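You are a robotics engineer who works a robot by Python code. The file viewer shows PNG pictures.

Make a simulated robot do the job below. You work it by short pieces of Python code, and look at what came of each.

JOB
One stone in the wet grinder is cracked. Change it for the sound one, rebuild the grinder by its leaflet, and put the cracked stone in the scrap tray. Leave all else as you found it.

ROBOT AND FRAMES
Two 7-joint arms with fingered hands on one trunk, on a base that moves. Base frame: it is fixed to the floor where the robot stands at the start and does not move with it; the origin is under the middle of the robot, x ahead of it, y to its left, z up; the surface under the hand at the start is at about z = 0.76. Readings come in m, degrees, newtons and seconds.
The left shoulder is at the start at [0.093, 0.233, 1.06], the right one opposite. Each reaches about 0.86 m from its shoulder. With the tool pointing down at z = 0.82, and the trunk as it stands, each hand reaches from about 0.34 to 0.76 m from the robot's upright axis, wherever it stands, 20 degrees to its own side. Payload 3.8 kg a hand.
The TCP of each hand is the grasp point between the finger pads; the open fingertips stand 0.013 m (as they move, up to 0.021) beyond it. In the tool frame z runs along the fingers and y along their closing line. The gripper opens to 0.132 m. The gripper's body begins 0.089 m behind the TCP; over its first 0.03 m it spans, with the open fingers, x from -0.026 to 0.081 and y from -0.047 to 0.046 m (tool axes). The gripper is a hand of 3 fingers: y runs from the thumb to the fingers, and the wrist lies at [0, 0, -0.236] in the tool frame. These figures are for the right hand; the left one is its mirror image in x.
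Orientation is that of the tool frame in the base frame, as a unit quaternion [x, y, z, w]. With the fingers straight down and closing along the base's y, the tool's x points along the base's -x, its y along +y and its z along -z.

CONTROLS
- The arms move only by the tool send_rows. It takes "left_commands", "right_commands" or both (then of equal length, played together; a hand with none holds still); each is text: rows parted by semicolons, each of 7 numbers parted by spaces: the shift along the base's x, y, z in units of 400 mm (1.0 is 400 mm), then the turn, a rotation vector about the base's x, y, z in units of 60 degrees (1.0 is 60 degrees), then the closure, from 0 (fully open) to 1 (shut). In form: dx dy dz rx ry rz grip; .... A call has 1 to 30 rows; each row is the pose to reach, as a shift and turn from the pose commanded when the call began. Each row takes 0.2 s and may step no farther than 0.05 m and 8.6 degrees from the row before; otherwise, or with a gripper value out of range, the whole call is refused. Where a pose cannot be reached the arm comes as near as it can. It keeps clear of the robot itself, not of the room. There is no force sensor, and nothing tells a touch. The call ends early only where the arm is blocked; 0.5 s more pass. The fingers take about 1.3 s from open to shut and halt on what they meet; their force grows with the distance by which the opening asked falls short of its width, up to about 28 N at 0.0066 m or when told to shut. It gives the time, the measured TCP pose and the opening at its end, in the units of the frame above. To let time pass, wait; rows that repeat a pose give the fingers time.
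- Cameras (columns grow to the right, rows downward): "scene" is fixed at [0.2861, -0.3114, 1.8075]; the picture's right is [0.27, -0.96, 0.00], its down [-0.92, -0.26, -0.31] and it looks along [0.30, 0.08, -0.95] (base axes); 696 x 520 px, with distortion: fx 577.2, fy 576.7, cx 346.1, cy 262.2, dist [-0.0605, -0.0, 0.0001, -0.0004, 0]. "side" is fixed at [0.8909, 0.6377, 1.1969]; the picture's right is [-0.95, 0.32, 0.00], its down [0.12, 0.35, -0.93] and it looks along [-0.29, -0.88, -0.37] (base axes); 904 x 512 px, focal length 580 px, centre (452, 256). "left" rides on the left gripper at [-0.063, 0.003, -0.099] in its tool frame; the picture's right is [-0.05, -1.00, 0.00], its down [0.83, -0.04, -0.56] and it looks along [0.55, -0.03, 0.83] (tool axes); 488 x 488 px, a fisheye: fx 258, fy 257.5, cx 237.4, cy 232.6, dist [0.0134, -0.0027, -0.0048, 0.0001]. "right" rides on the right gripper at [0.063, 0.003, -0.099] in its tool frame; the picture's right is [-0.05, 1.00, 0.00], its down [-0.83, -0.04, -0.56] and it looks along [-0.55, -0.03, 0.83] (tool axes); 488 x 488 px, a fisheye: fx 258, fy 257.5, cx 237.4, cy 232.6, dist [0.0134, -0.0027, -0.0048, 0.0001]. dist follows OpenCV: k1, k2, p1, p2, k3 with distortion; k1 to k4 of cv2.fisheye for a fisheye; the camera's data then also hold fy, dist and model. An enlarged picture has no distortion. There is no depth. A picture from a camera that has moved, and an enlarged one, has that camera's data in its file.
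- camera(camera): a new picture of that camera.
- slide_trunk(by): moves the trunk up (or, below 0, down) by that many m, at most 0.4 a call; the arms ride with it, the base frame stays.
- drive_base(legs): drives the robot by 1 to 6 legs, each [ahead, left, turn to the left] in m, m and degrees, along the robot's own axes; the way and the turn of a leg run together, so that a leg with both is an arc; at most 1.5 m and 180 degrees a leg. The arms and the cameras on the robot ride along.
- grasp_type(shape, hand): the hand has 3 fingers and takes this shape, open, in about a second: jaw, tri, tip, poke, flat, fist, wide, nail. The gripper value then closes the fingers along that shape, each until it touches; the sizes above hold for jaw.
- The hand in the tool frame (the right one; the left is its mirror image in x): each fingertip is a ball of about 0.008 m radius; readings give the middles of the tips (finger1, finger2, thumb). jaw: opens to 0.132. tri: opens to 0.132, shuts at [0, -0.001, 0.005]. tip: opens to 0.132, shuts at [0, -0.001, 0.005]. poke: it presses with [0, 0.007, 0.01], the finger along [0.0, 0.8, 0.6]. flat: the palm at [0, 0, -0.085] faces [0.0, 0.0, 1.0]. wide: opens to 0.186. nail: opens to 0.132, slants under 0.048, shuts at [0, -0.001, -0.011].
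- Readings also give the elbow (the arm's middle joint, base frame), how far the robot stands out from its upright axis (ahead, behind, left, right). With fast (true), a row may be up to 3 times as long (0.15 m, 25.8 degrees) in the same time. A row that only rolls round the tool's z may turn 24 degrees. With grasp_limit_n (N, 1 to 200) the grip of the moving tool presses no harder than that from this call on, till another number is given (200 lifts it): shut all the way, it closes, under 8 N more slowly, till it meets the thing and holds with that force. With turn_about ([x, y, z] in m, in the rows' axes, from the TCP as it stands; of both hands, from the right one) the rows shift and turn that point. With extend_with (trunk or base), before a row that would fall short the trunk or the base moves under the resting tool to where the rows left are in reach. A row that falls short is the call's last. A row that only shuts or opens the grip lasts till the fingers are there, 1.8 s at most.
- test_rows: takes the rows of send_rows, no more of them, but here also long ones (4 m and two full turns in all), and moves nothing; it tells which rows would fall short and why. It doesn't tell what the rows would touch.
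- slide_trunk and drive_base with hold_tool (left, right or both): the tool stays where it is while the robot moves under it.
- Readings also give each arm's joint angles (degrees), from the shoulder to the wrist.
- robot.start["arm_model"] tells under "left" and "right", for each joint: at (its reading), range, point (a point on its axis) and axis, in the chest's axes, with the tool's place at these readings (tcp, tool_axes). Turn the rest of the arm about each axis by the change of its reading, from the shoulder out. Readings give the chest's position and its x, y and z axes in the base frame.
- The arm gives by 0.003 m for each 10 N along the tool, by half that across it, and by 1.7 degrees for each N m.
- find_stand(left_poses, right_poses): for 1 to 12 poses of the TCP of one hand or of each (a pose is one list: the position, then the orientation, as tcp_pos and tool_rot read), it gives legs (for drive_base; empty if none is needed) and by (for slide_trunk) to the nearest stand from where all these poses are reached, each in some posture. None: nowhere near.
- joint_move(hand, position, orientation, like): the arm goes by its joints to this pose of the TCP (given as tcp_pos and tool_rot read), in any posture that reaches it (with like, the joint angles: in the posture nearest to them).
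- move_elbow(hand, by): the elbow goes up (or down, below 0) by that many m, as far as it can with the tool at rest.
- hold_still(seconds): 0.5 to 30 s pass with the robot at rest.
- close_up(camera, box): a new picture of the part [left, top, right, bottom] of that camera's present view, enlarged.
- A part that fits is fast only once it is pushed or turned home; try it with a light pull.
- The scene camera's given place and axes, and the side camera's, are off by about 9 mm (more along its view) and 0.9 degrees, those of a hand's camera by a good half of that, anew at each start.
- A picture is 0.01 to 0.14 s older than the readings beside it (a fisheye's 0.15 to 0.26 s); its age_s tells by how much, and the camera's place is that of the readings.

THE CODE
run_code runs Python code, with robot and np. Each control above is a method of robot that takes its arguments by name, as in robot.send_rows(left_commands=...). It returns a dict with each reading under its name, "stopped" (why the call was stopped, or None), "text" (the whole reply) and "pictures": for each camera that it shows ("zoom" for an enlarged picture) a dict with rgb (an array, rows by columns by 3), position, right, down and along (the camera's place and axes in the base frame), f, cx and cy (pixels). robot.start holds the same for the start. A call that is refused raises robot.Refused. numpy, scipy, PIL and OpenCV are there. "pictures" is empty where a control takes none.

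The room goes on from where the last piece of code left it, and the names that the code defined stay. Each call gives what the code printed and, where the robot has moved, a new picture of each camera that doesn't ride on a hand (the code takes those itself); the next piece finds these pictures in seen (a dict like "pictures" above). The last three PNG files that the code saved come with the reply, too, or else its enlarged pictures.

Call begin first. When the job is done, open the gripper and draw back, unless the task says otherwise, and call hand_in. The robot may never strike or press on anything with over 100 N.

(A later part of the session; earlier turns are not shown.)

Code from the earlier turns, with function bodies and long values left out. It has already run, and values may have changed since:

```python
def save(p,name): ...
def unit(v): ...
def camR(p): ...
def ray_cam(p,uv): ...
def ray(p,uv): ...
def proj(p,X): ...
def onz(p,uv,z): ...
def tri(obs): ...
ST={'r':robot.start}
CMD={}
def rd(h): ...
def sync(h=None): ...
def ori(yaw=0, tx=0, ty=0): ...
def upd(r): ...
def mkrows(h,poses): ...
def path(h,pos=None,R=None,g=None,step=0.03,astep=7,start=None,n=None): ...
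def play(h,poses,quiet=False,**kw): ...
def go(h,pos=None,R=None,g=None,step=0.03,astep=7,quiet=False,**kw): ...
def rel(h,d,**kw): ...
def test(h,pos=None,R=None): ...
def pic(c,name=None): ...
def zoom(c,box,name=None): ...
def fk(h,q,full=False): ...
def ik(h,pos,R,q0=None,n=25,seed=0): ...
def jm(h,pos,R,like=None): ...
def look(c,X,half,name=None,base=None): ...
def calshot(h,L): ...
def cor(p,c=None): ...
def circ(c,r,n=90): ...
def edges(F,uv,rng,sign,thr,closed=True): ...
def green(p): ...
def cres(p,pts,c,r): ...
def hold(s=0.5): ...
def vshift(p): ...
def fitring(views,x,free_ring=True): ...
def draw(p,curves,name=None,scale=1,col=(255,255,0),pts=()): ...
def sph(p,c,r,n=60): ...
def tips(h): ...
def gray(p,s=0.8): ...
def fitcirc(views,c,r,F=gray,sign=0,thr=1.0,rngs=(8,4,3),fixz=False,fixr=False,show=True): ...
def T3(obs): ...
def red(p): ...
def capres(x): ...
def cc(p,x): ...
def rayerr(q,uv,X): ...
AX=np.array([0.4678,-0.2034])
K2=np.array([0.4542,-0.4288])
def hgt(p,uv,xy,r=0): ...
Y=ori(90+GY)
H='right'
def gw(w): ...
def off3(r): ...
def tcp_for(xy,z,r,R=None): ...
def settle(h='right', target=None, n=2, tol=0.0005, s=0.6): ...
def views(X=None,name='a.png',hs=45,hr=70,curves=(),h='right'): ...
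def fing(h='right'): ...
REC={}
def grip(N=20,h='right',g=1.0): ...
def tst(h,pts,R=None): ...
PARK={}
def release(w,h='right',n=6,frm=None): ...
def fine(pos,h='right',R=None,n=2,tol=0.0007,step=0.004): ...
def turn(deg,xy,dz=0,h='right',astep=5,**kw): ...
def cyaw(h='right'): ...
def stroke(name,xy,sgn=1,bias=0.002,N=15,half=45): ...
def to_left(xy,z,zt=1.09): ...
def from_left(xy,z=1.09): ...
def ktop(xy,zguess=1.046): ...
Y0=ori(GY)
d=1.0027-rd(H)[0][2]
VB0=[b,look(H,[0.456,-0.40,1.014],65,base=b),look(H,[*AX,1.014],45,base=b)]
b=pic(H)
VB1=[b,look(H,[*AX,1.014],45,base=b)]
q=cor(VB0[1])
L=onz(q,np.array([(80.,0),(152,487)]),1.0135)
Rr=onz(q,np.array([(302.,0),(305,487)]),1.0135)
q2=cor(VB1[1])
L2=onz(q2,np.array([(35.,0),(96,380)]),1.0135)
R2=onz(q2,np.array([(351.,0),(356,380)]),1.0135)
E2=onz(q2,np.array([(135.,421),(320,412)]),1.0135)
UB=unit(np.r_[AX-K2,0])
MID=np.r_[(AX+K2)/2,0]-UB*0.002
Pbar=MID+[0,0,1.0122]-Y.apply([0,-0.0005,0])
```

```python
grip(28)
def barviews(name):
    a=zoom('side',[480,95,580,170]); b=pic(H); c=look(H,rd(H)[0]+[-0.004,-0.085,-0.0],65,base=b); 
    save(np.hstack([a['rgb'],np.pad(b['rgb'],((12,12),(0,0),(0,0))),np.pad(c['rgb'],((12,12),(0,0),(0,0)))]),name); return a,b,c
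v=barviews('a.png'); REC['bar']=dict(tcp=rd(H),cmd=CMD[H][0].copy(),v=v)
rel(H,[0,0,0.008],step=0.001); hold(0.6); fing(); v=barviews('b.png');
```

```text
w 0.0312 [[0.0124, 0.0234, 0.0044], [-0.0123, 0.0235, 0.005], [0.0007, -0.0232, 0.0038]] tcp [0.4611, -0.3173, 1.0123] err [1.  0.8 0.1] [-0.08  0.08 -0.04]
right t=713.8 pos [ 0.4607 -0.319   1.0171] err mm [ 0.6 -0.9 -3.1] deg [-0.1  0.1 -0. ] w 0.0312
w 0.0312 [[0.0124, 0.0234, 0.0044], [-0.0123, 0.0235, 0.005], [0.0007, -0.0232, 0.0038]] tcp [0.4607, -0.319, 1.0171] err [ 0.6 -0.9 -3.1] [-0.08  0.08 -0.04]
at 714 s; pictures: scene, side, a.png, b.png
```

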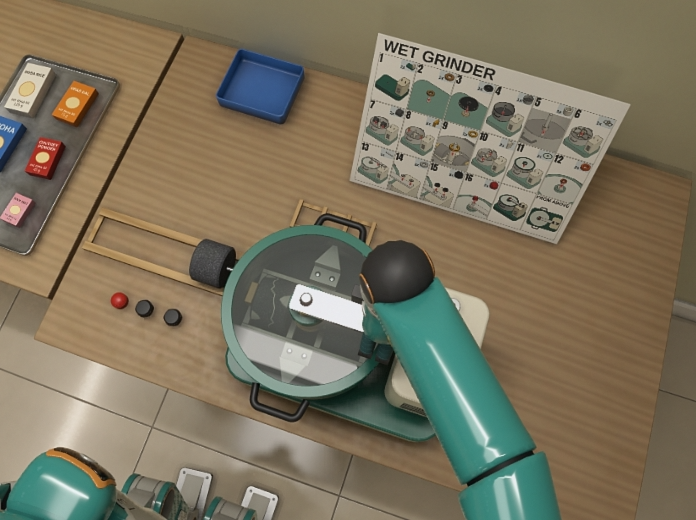

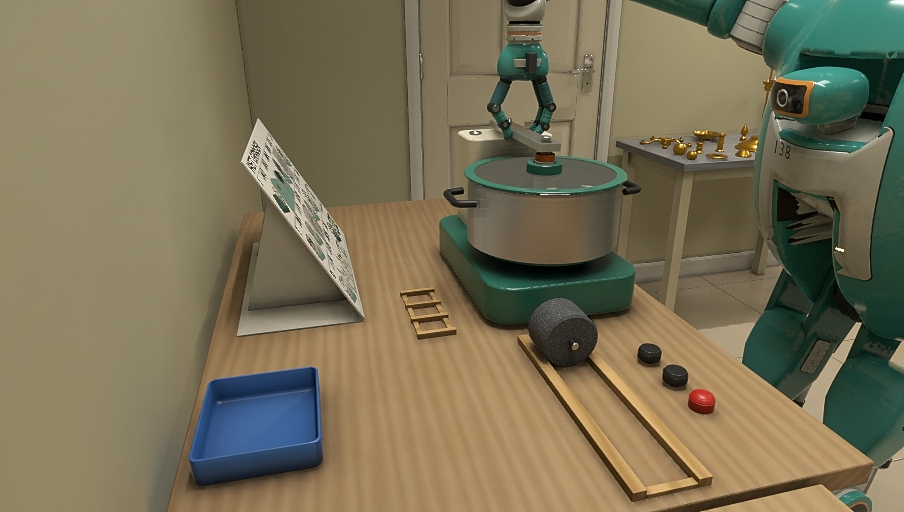

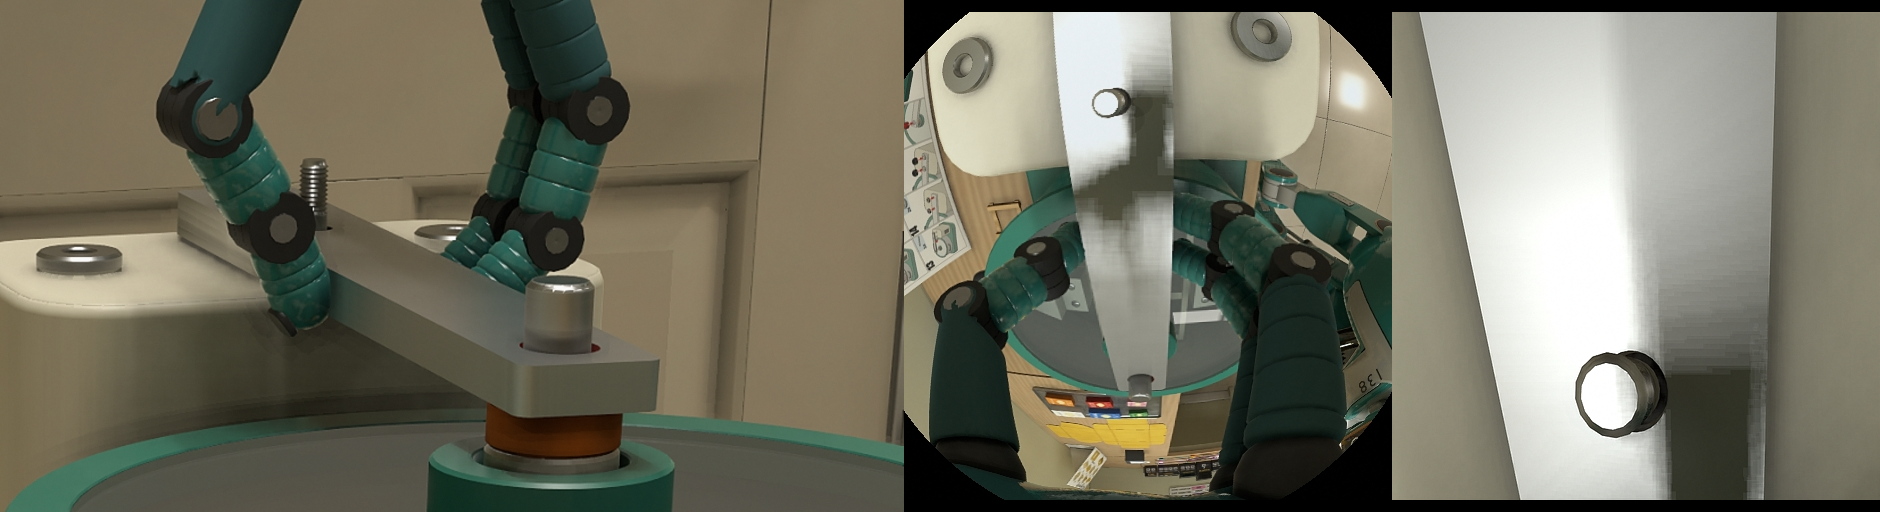

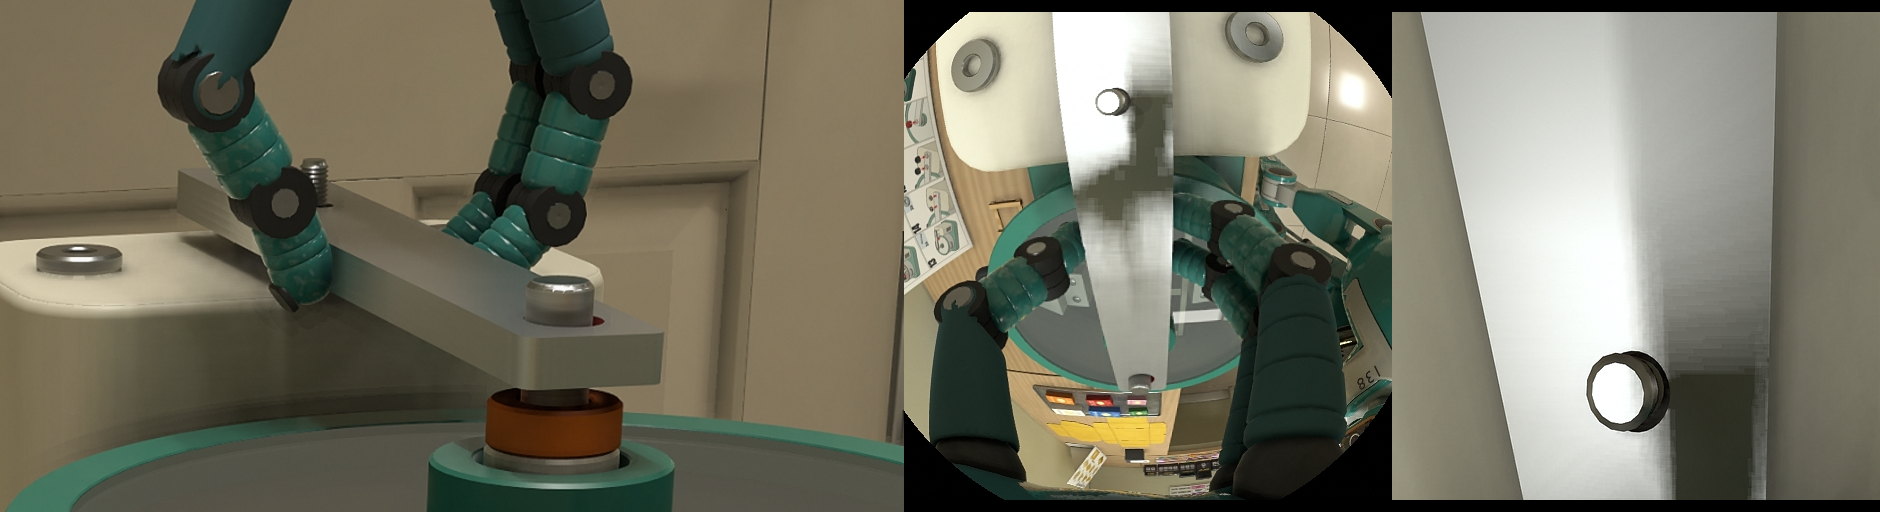

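```python
rel(H,[0,0,0.014],step=0.001); hold(0.6); fing(); v=barviews('a.png')
rel(H,[0,0,0.016],step=0.001); hold(0.6); fing(); v=barviews('b.png'); REC['barup']=dict(tcp=rd(H),cmd=CMD[H][0].copy(),v=v)
```

```text
right t=717.6 pos [ 0.461  -0.3189  1.0326] err mm [ 0.9 -0.8 -1.6] deg [-0.1  0.1 -0. ] w 0.031
w 0.031 [[0.0124, 0.0234, 0.0044], [-0.0123, 0.0235, 0.005], [0.0004, -0.0238, 0.004]] tcp [0.461, -0.3191, 1.0325] err [ 0.9 -1.  -1.7] [-0.08  0.08 -0.04]
right t=721.7 pos [ 0.4607 -0.3188  1.0502] err mm [ 0.6 -0.7  0. ] deg [-0.1  0.1 -0. ] w 0.031
w 0.031 [[0.0124, 0.0234, 0.0044], [-0.0123, 0.0235, 0.005], [0.0004, -0.0238, 0.004]] tcp [0.4607, -0.3187, 1.0502] err [ 0.6 -0.6  0. ] [-0.08  0.08 -0.04]
at 722 s; pictures: scene, side, a.png, b.png
```

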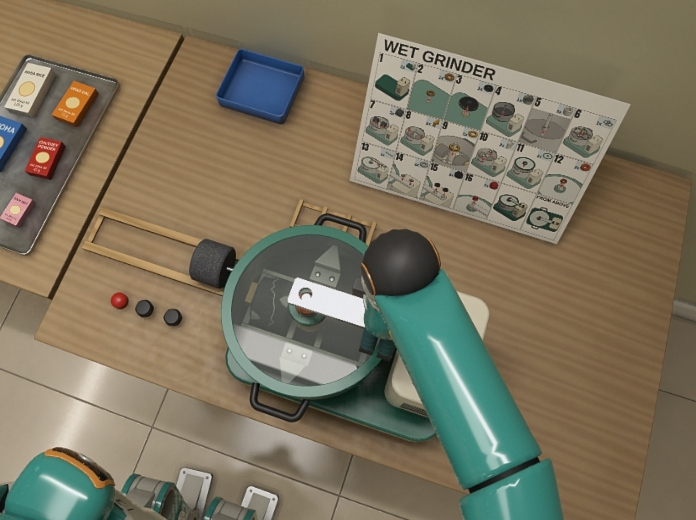

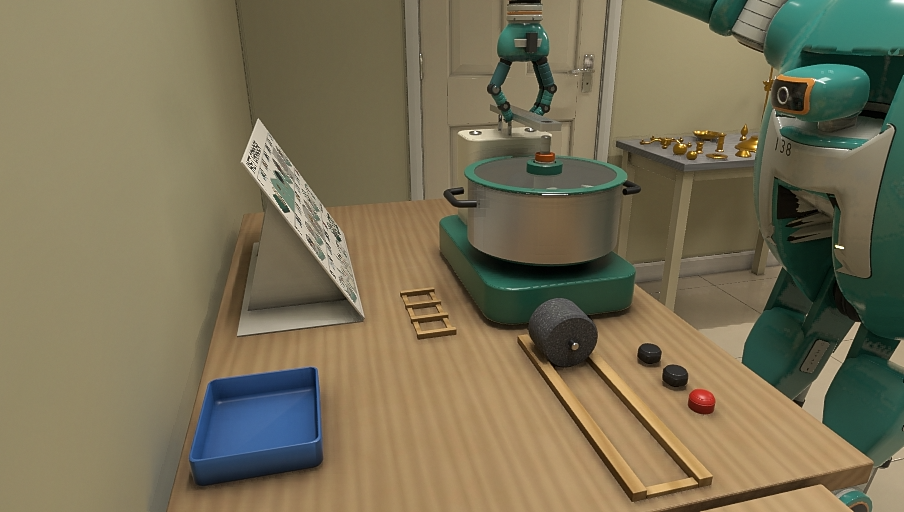

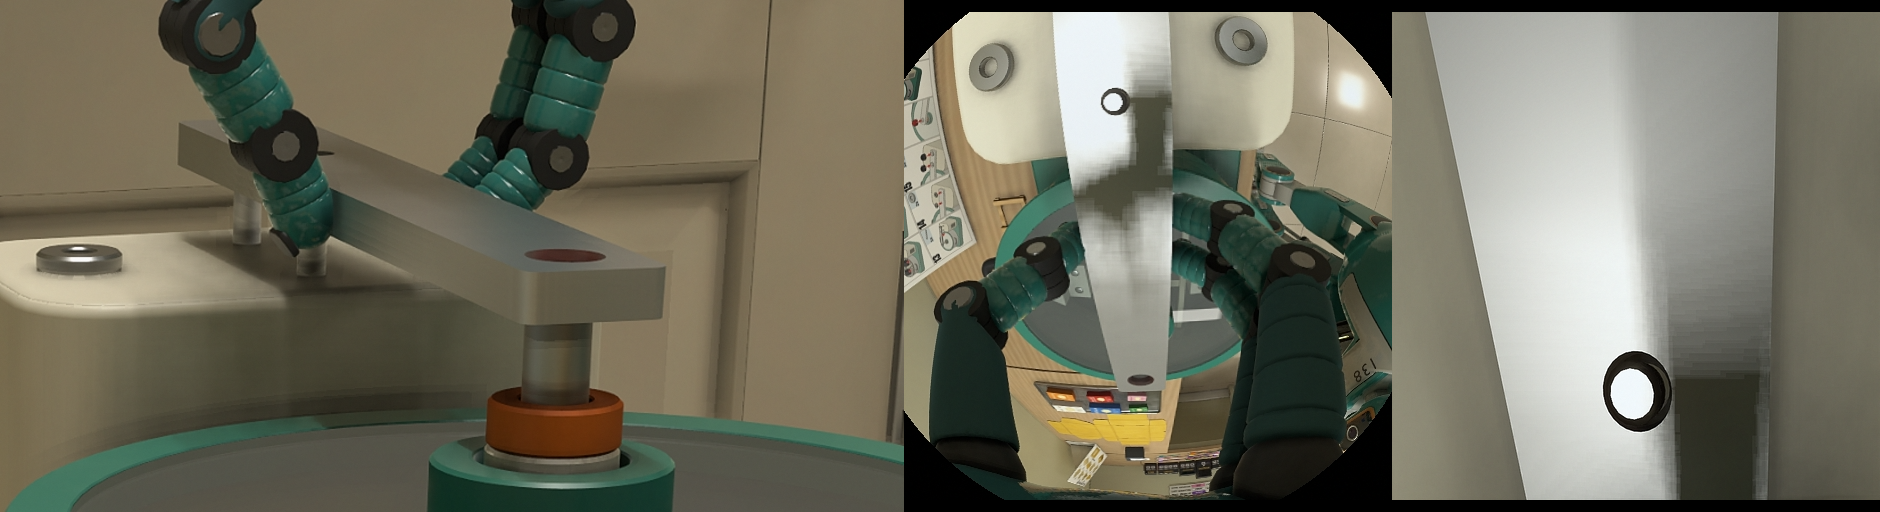

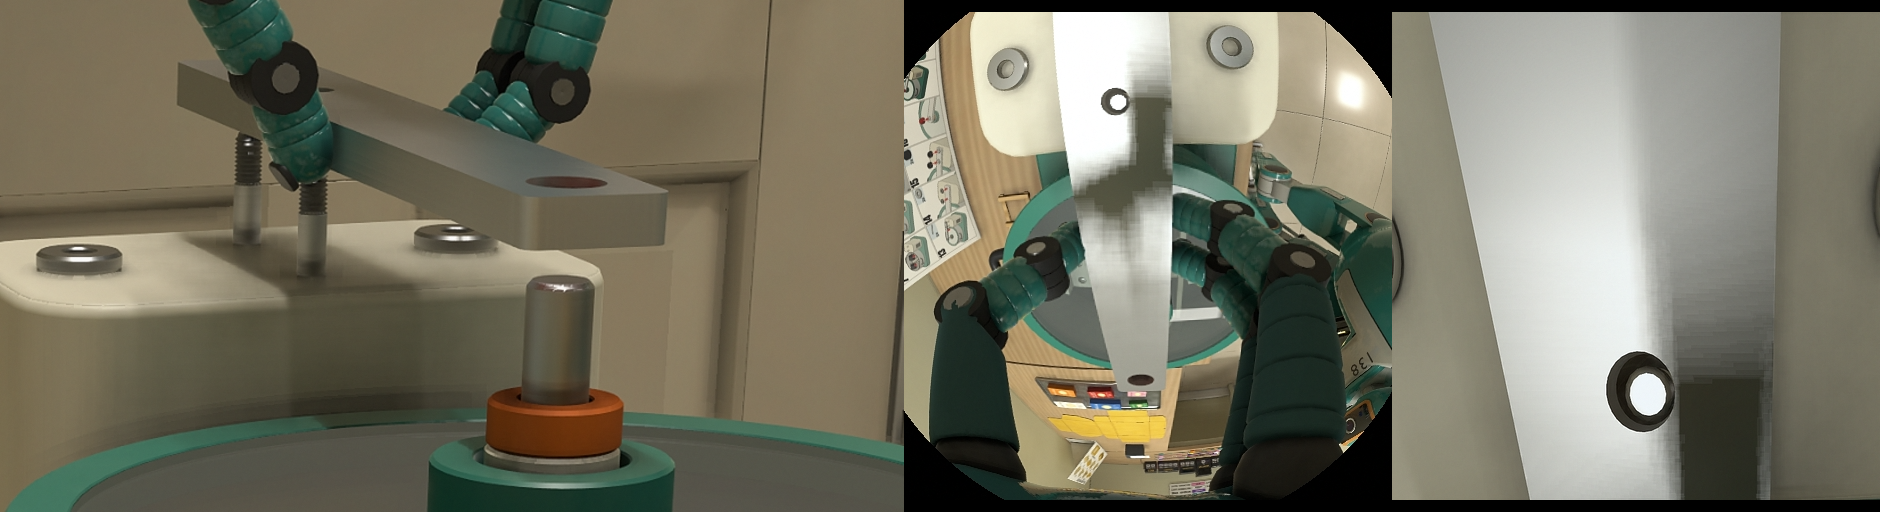

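```python
print(tst(H,[[0.40,0.115,1.06],[0.357,0.115,0.95],[0.357,0.115,0.772]]))
rel(H,[0,0,0.015],step=0.005,quiet=True); go(H,[0.42,0.115,1.065],step=0.02); go(H,[0.357,0.115,0.93],step=0.02); go(H,[0.357,0.115,0.795],step=0.02); 
print(fine([0.357,0.115,0.777],step=0.004,n=1)*1000); fing(); views(hs=120,hr=110,name='a.png');
```

```text
every row is in reach
right t=728.3 pos [0.4221 0.1175 1.0647] err mm [ 2.1  2.5 -0.3] deg [ 0.2  0.1 -0. ] w 0.031
right t=730.3 pos [0.3596 0.1137 0.9288] err mm [ 2.6 -1.3 -1.2] deg [ 0.2  0.1 -0. ] w 0.0309
right t=732.1 pos [0.3562 0.1156 0.7951] err mm [-0.8  0.6  0.1] deg [ 0.2  0.1 -0. ] w 0.0309
[-0.5  0.2  0.1]
w 0.0309 [[0.0118, 0.0223, 0.0043], [-0.0121, 0.0222, 0.0049], [0.0004, -0.0238, 0.004]] tcp [0.3565, 0.1152, 0.7771] err [-0.5  0.2  0.1] [ 0.25  0.07 -0.04]
at 734 s; pictures: scene, side, a.png
```

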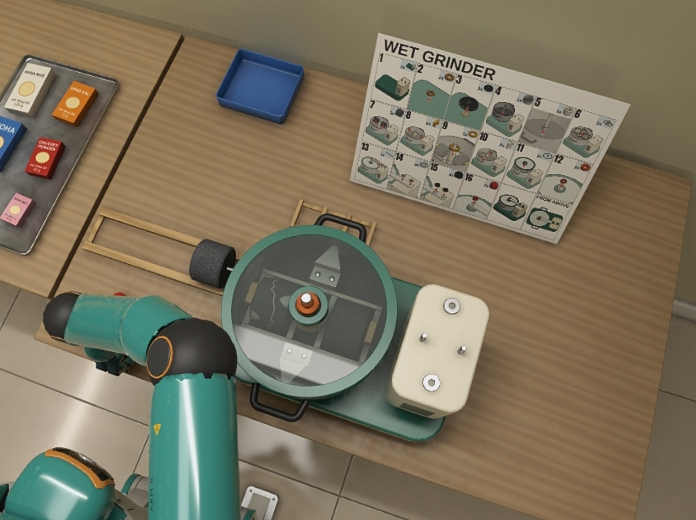

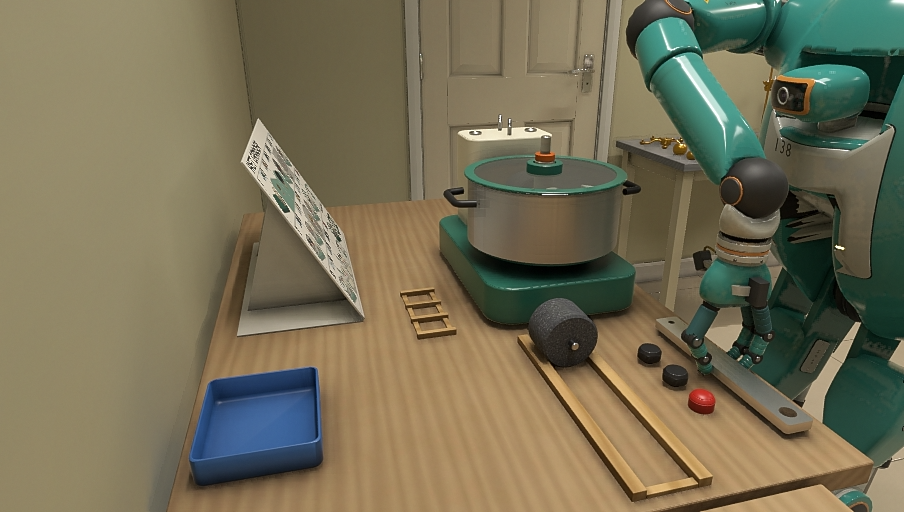

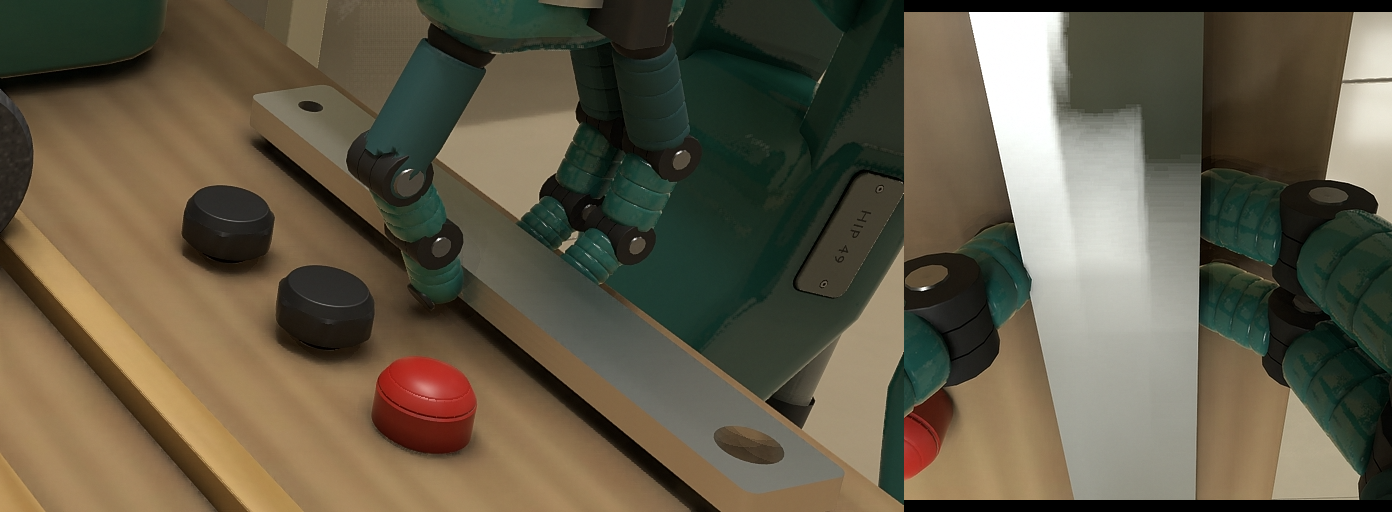

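```python
rel(H,[0,0,-0.0042],step=0.001); hold(0.6); fing(); views(hs=120,hr=110,name='a.png')
for N in (10,5,3,1.5):
    go(H,g=1.0,quiet=True,grasp_limit_n=N); hold(0.5)
fing(); views(hs=120,hr=110,name='b.png')
release(0.05,frm=gw(0.034)); PARK['bar']=dict(tcp=rd(H)[0]); fing(); views(hs=120,hr=110,name='c.png');
```

```text
right t=735.1 pos [0.3571 0.1148 0.7745] err mm [ 0.1 -0.2  1.7] deg [ 0.3 -0.  -0. ] w 0.0309
w 0.0309 [[0.0118, 0.0223, 0.0043], [-0.0121, 0.0222, 0.0049], [0.0004, -0.0238, 0.004]] tcp [0.357, 0.1148, 0.7744] err [ 0.  -0.2  1.6] [ 0.24 -0.25 -0.11]
w 0.0313 [[0.0113, 0.0229, 0.005], [-0.0116, 0.024, 0.0052], [-0.0004, -0.026, 0.005]] tcp [0.3566, 0.1169, 0.7754] err [-0.4  1.9  2.6] [ 0.16 -0.17 -0.04]
w 0.0525 [[0.0123, 0.0353, 0.0052], [-0.0126, 0.0358, 0.0051], [-0.0003, -0.0336, 0.0033]] tcp [0.3571, 0.1168, 0.7743] err [0.1 1.8 1.5] [ 0.    0.   -0.04]
at 743 s; pictures: scene, side, a.png, b.png, c.png
```

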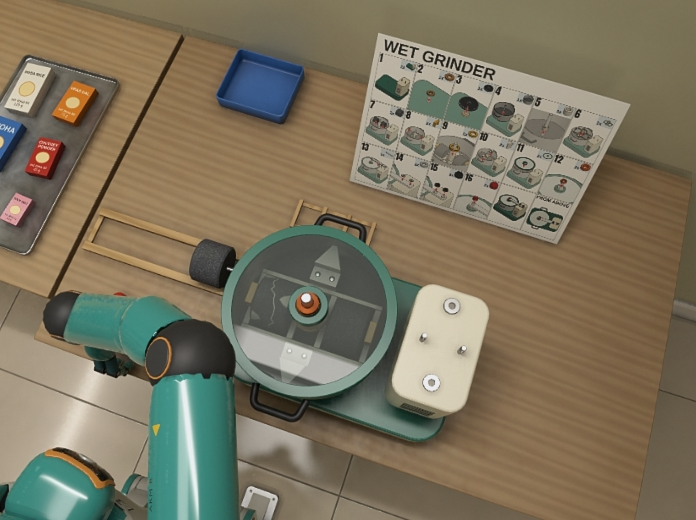

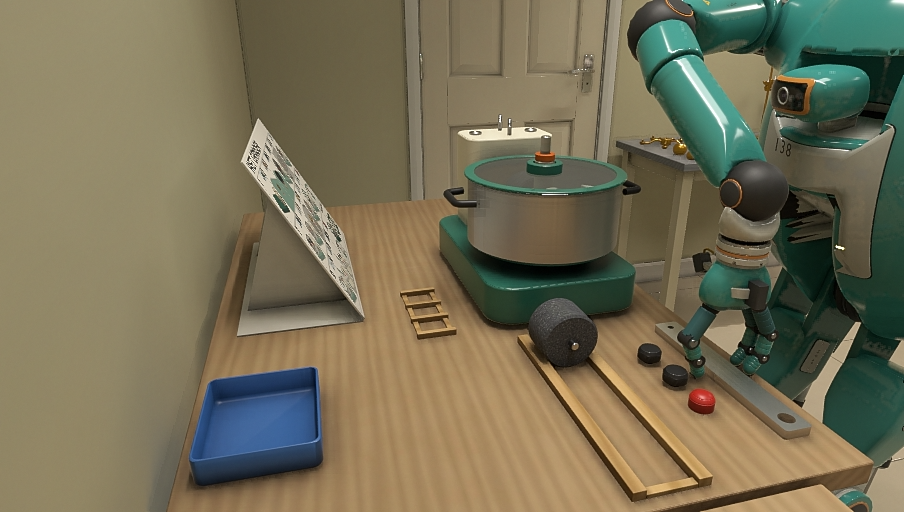

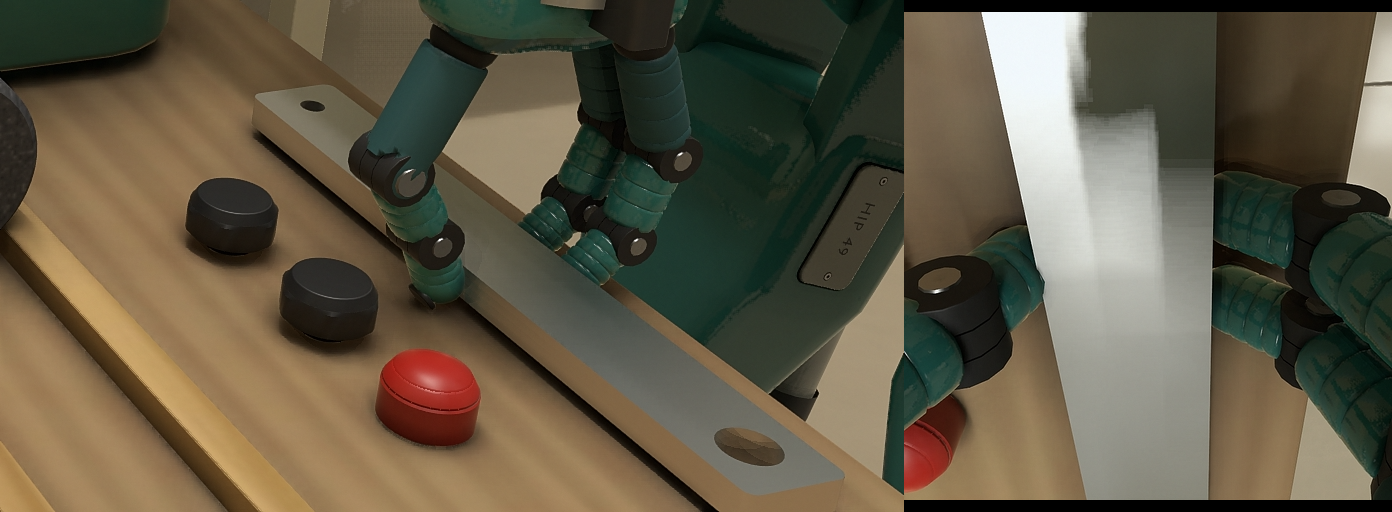

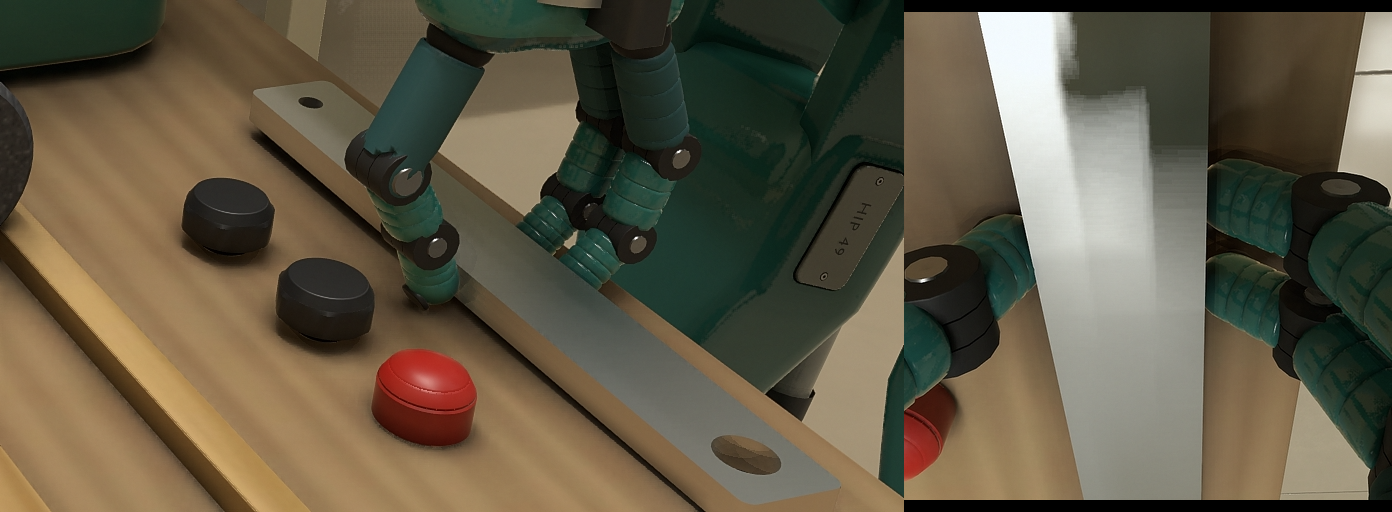

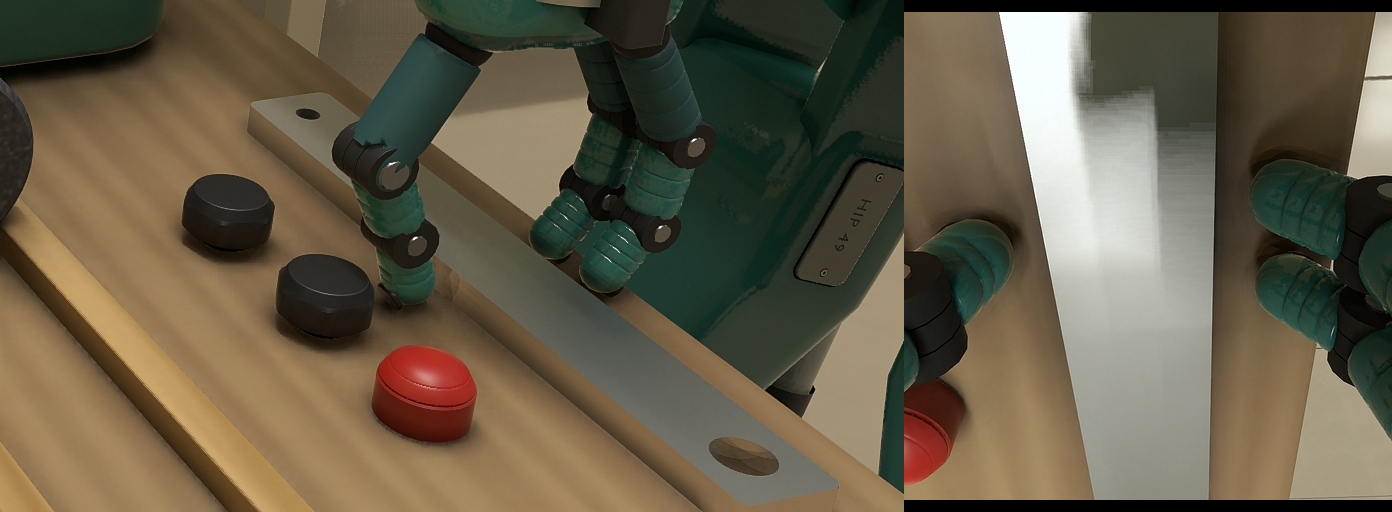

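```python
AX=np.array([0.4676,-0.2036])
Psp=tcp_for(AX,1.0025,0.016)
from_left(Psp[:2],1.08); go(H,g=gw(0.052),quiet=True); print(fine(Psp,step=0.008)*1000); fing(); views(Psp,name='a.png')
grip(10); a0,b0=views(Psp,name='b.png'); REC['sp']=dict(tcp=rd(H),cmd=CMD[H][0].copy(),side=a0,hand=b0)
rel(H,[0,0,0.008],step=0.001); hold(0.6); fing(); views(Psp,name='c.png');
```

```text
[-0.0057  0.9667 -0.3   ]
w 0.0512 [[0.0121, 0.0335, 0.0059], [-0.0126, 0.0327, 0.0067], [0.0004, -0.035, 0.0031]] tcp [0.4687, -0.2027, 1.0022] err [ 0.2  0.3 -1.1] [-0.09 -0.24 -0.04]
w 0.0262 [[0.0121, 0.0208, 0.0048], [-0.0125, 0.0193, 0.0038], [0.0003, -0.0195, 0.0042]] tcp [0.4693, -0.2041, 1.003] err [ 0.8 -1.1 -0.3] [-0.09 -0.24 -0.04]
right t=759.4 pos [ 0.4692 -0.2028  1.0097] err mm [ 0.7  0.2 -1.6] deg [-0.1 -0.2 -0. ] w 0.0261
w 0.0261 [[0.0121, 0.0208, 0.0048], [-0.0125, 0.0193, 0.0038], [0.0003, -0.0195, 0.0042]] tcp [0.4692, -0.2029, 1.0096] err [ 0.7  0.1 -1.7] [-0.09 -0.24 -0.04]
at 760 s; pictures: scene, side, a.png, b.png, c.png
```

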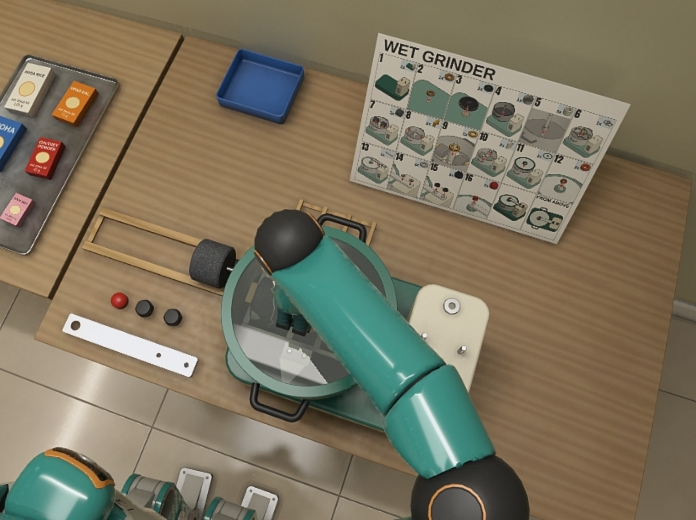

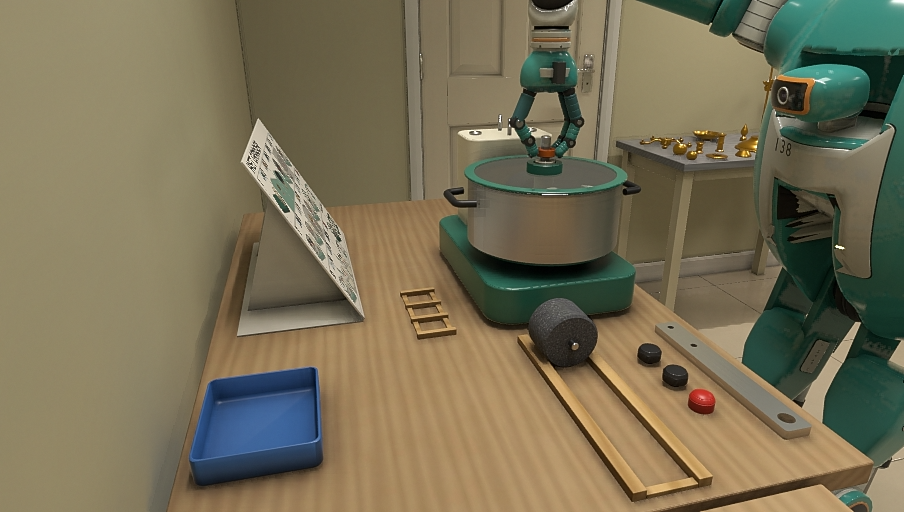

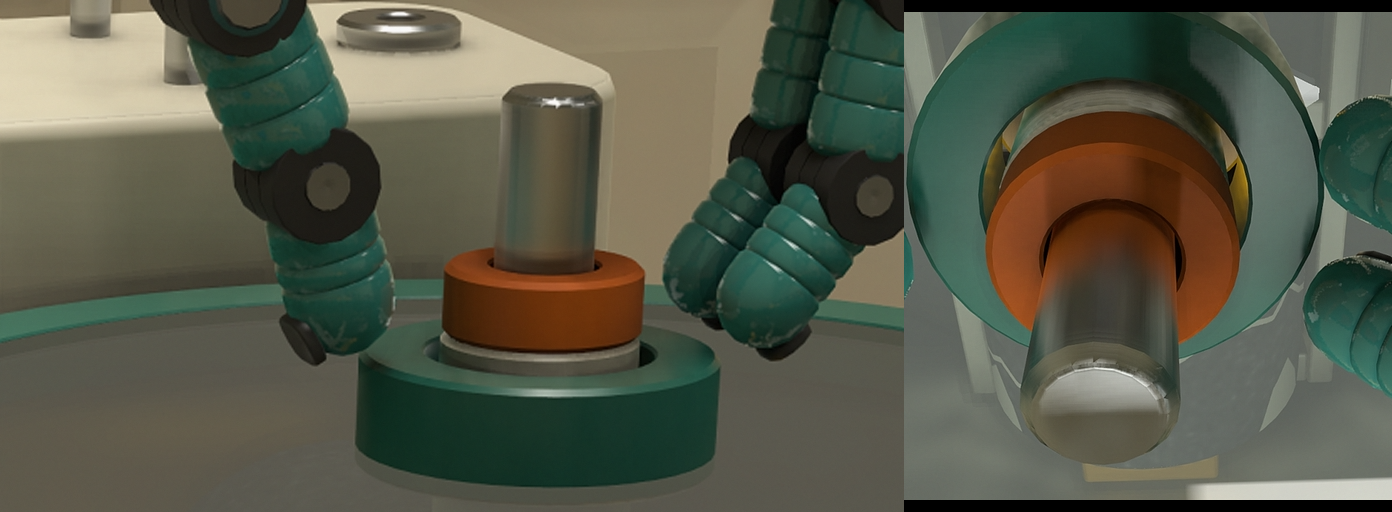

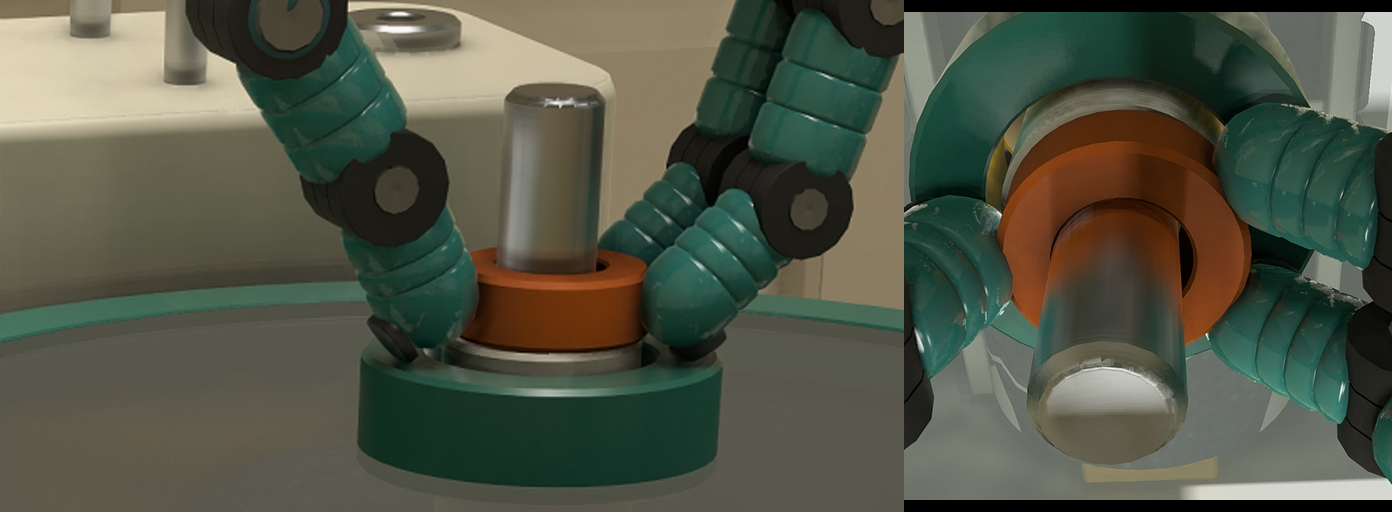

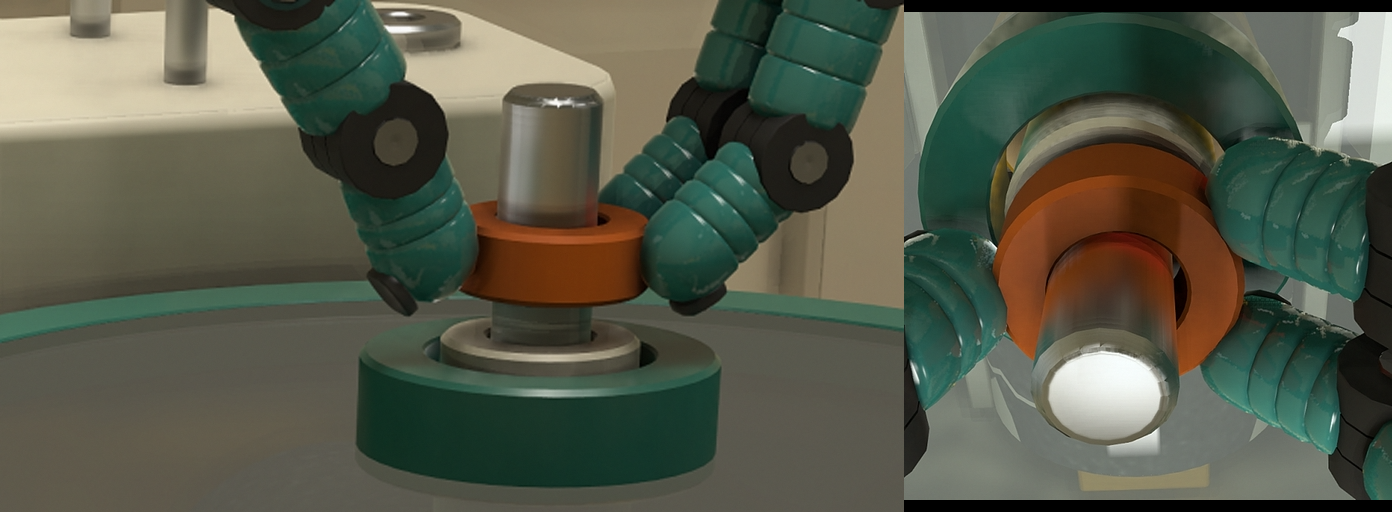

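```python
rel(H,[0,0,0.040],step=0.002); hold(0.6); fing(); a0,b0=views(Psp+[0,0,0.03],name='a.png'); REC['spup']=dict(tcp=rd(H),side=a0,hand=b0)
print(tst(H,[[0.42,-0.3,1.07],[0.37,-0.555,1.07],[0.37,-0.555,0.772]]))
rel(H,[0,0,0.025],quiet=True); go(H,[0.37,-0.555,1.075]); go(H,[0.37,-0.555,0.80]); print(fine([0.37,-0.555,0.7775],step=0.004,n=1)*1000); fing()
print(ST['r']['right_joint angles'],ST['r']['right_elbow'])
b=pic(H); save(np.hstack([b['rgb'],look(H,rd(H)[0],70,base=b)['rgb']]),'b.png')
```

```text
right t=764.3 pos [ 0.4686 -0.2028  1.0522] err mm [0.1 0.2 0.9] deg [-0.1 -0.2 -0. ] w 0.0261
w 0.0261 [[0.0122, 0.0224, 0.0052], [-0.0125, 0.0193, 0.0038], [0.0003, -0.0195, 0.0042]] tcp [0.4688, -0.2029, 1.0522] err [0.3 0.1 0.9] [-0.09 -0.24 -0.04]
every row is in reach
right t=768.5 pos [ 0.3707 -0.5568  1.0764] err mm [ 0.7 -1.8  1.4] deg [ 0.2 -0.2  0. ] w 0.0261
right t=771.0 pos [ 0.371  -0.5555  0.7979] err mm [ 1.  -0.5 -2.1] deg [ 0.1 -0.1 -0. ] w 0.0261
[ 0.1 -0.5 -0.3]
w 0.0261 [[0.0122, 0.0224, 0.0052], [-0.0125, 0.0193, 0.0038], [0.0003, -0.0195, 0.0042]] tcp [0.3701, -0.5555, 0.7772] err [ 0.1 -0.5 -0.3] [-0.09 -0.24 -0.04]
[80.7, 88.5, -117.8, 85.1, -68.8, 42.3, 4.9] [0.1602, -0.5322, 1.2282]
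at 773 s; pictures: scene, side, a.png, b.png
```

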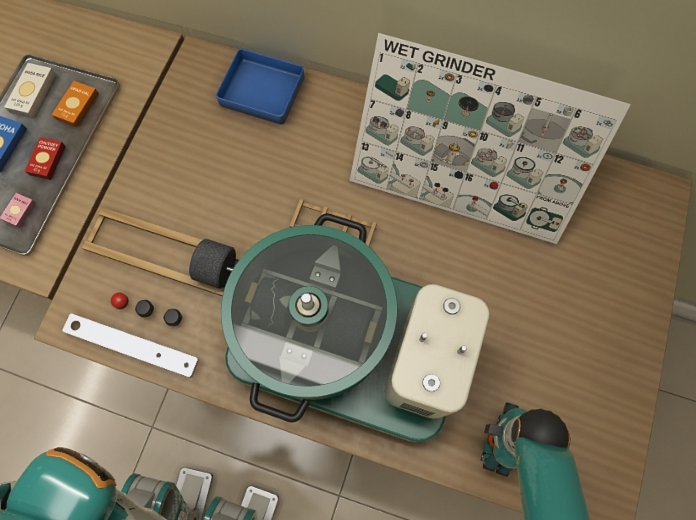

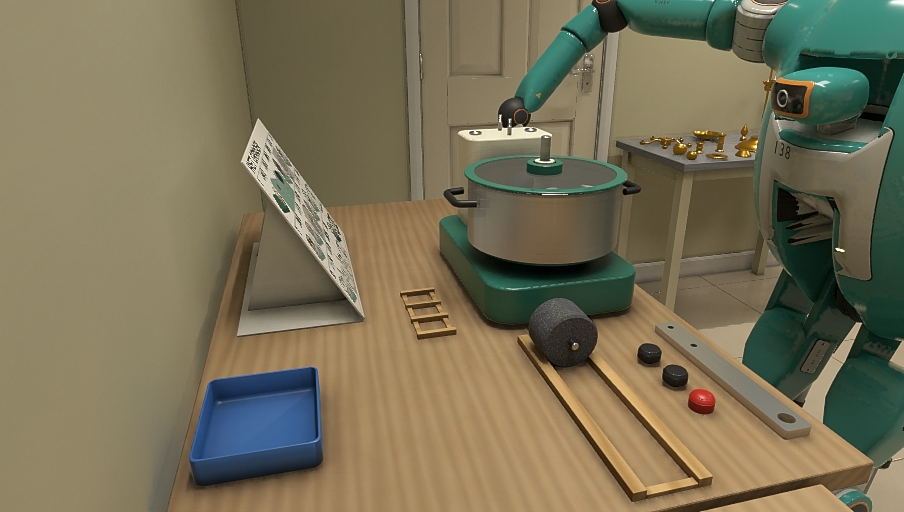

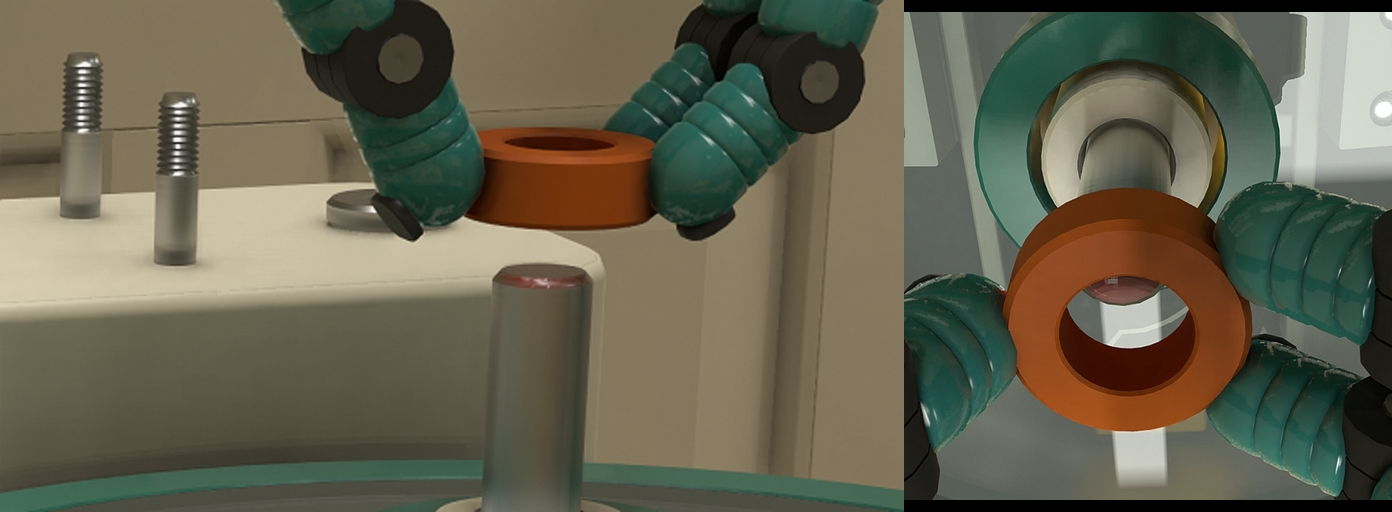

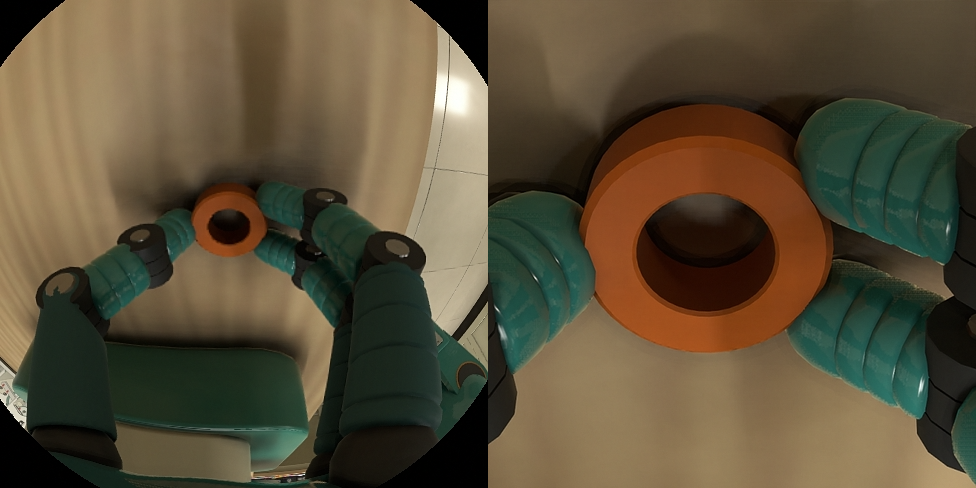

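```python
rel(H,[0,0,-0.0032],step=0.001); hold(0.6); fing(); PARK['sp']=dict(tcp=rd(H)[0])
release(0.05); fing(); look(H,rd(H)[0],70,'a.png')
rel(H,[0,0,0.04],step=0.01,quiet=True); go(H,[0.37,-0.555,1.08],quiet=True)
Plid=tcp_for(AX,0.9858,0.029)
go(H,[*Plid[:2],1.08],g=gw(0.078),quiet=True); hold(0.6); b=pic(H); LID0=[b,look(H,[*AX,0.985],50,base=b)]
print(fine(Plid+[0,0,0.002],step=0.008)*1000); fing(); views(Plid,name='b.png',hs=55,hr=100);
```

```text
right t=774.1 pos [ 0.3694 -0.5549  0.7744] err mm [-0.6  0.1  0.1] deg [-0.1 -0.2 -0. ] w 0.0261
w 0.0261 [[0.0122, 0.0224, 0.0052], [-0.0125, 0.0193, 0.0038], [0.0003, -0.0195, 0.0042]] tcp [0.3694, -0.5549, 0.7744] err [-0.6  0.1  0.1] [-0.09 -0.24 -0.04]
w 0.0514 [[0.0119, 0.0341, 0.0053], [-0.0126, 0.0341, 0.0052], [-0.0002, -0.0335, 0.0041]] tcp [0.3699, -0.5548, 0.7751] err [-0.1  0.2  0.8] [-0.08  0.08 -0.04]
[-0.2991 -0.3699  0.    ]
w 0.0783 [[0.0124, 0.0465, 0.005], [-0.0118, 0.0464, 0.0058], [0.0001, -0.0493, 0.0043]] tcp [0.4678, -0.204, 0.9878] err [-0.3 -0.4  0. ] [-0.08 -0.08 -0.04]
at 788 s; pictures: scene, side, a.png, b.png
```

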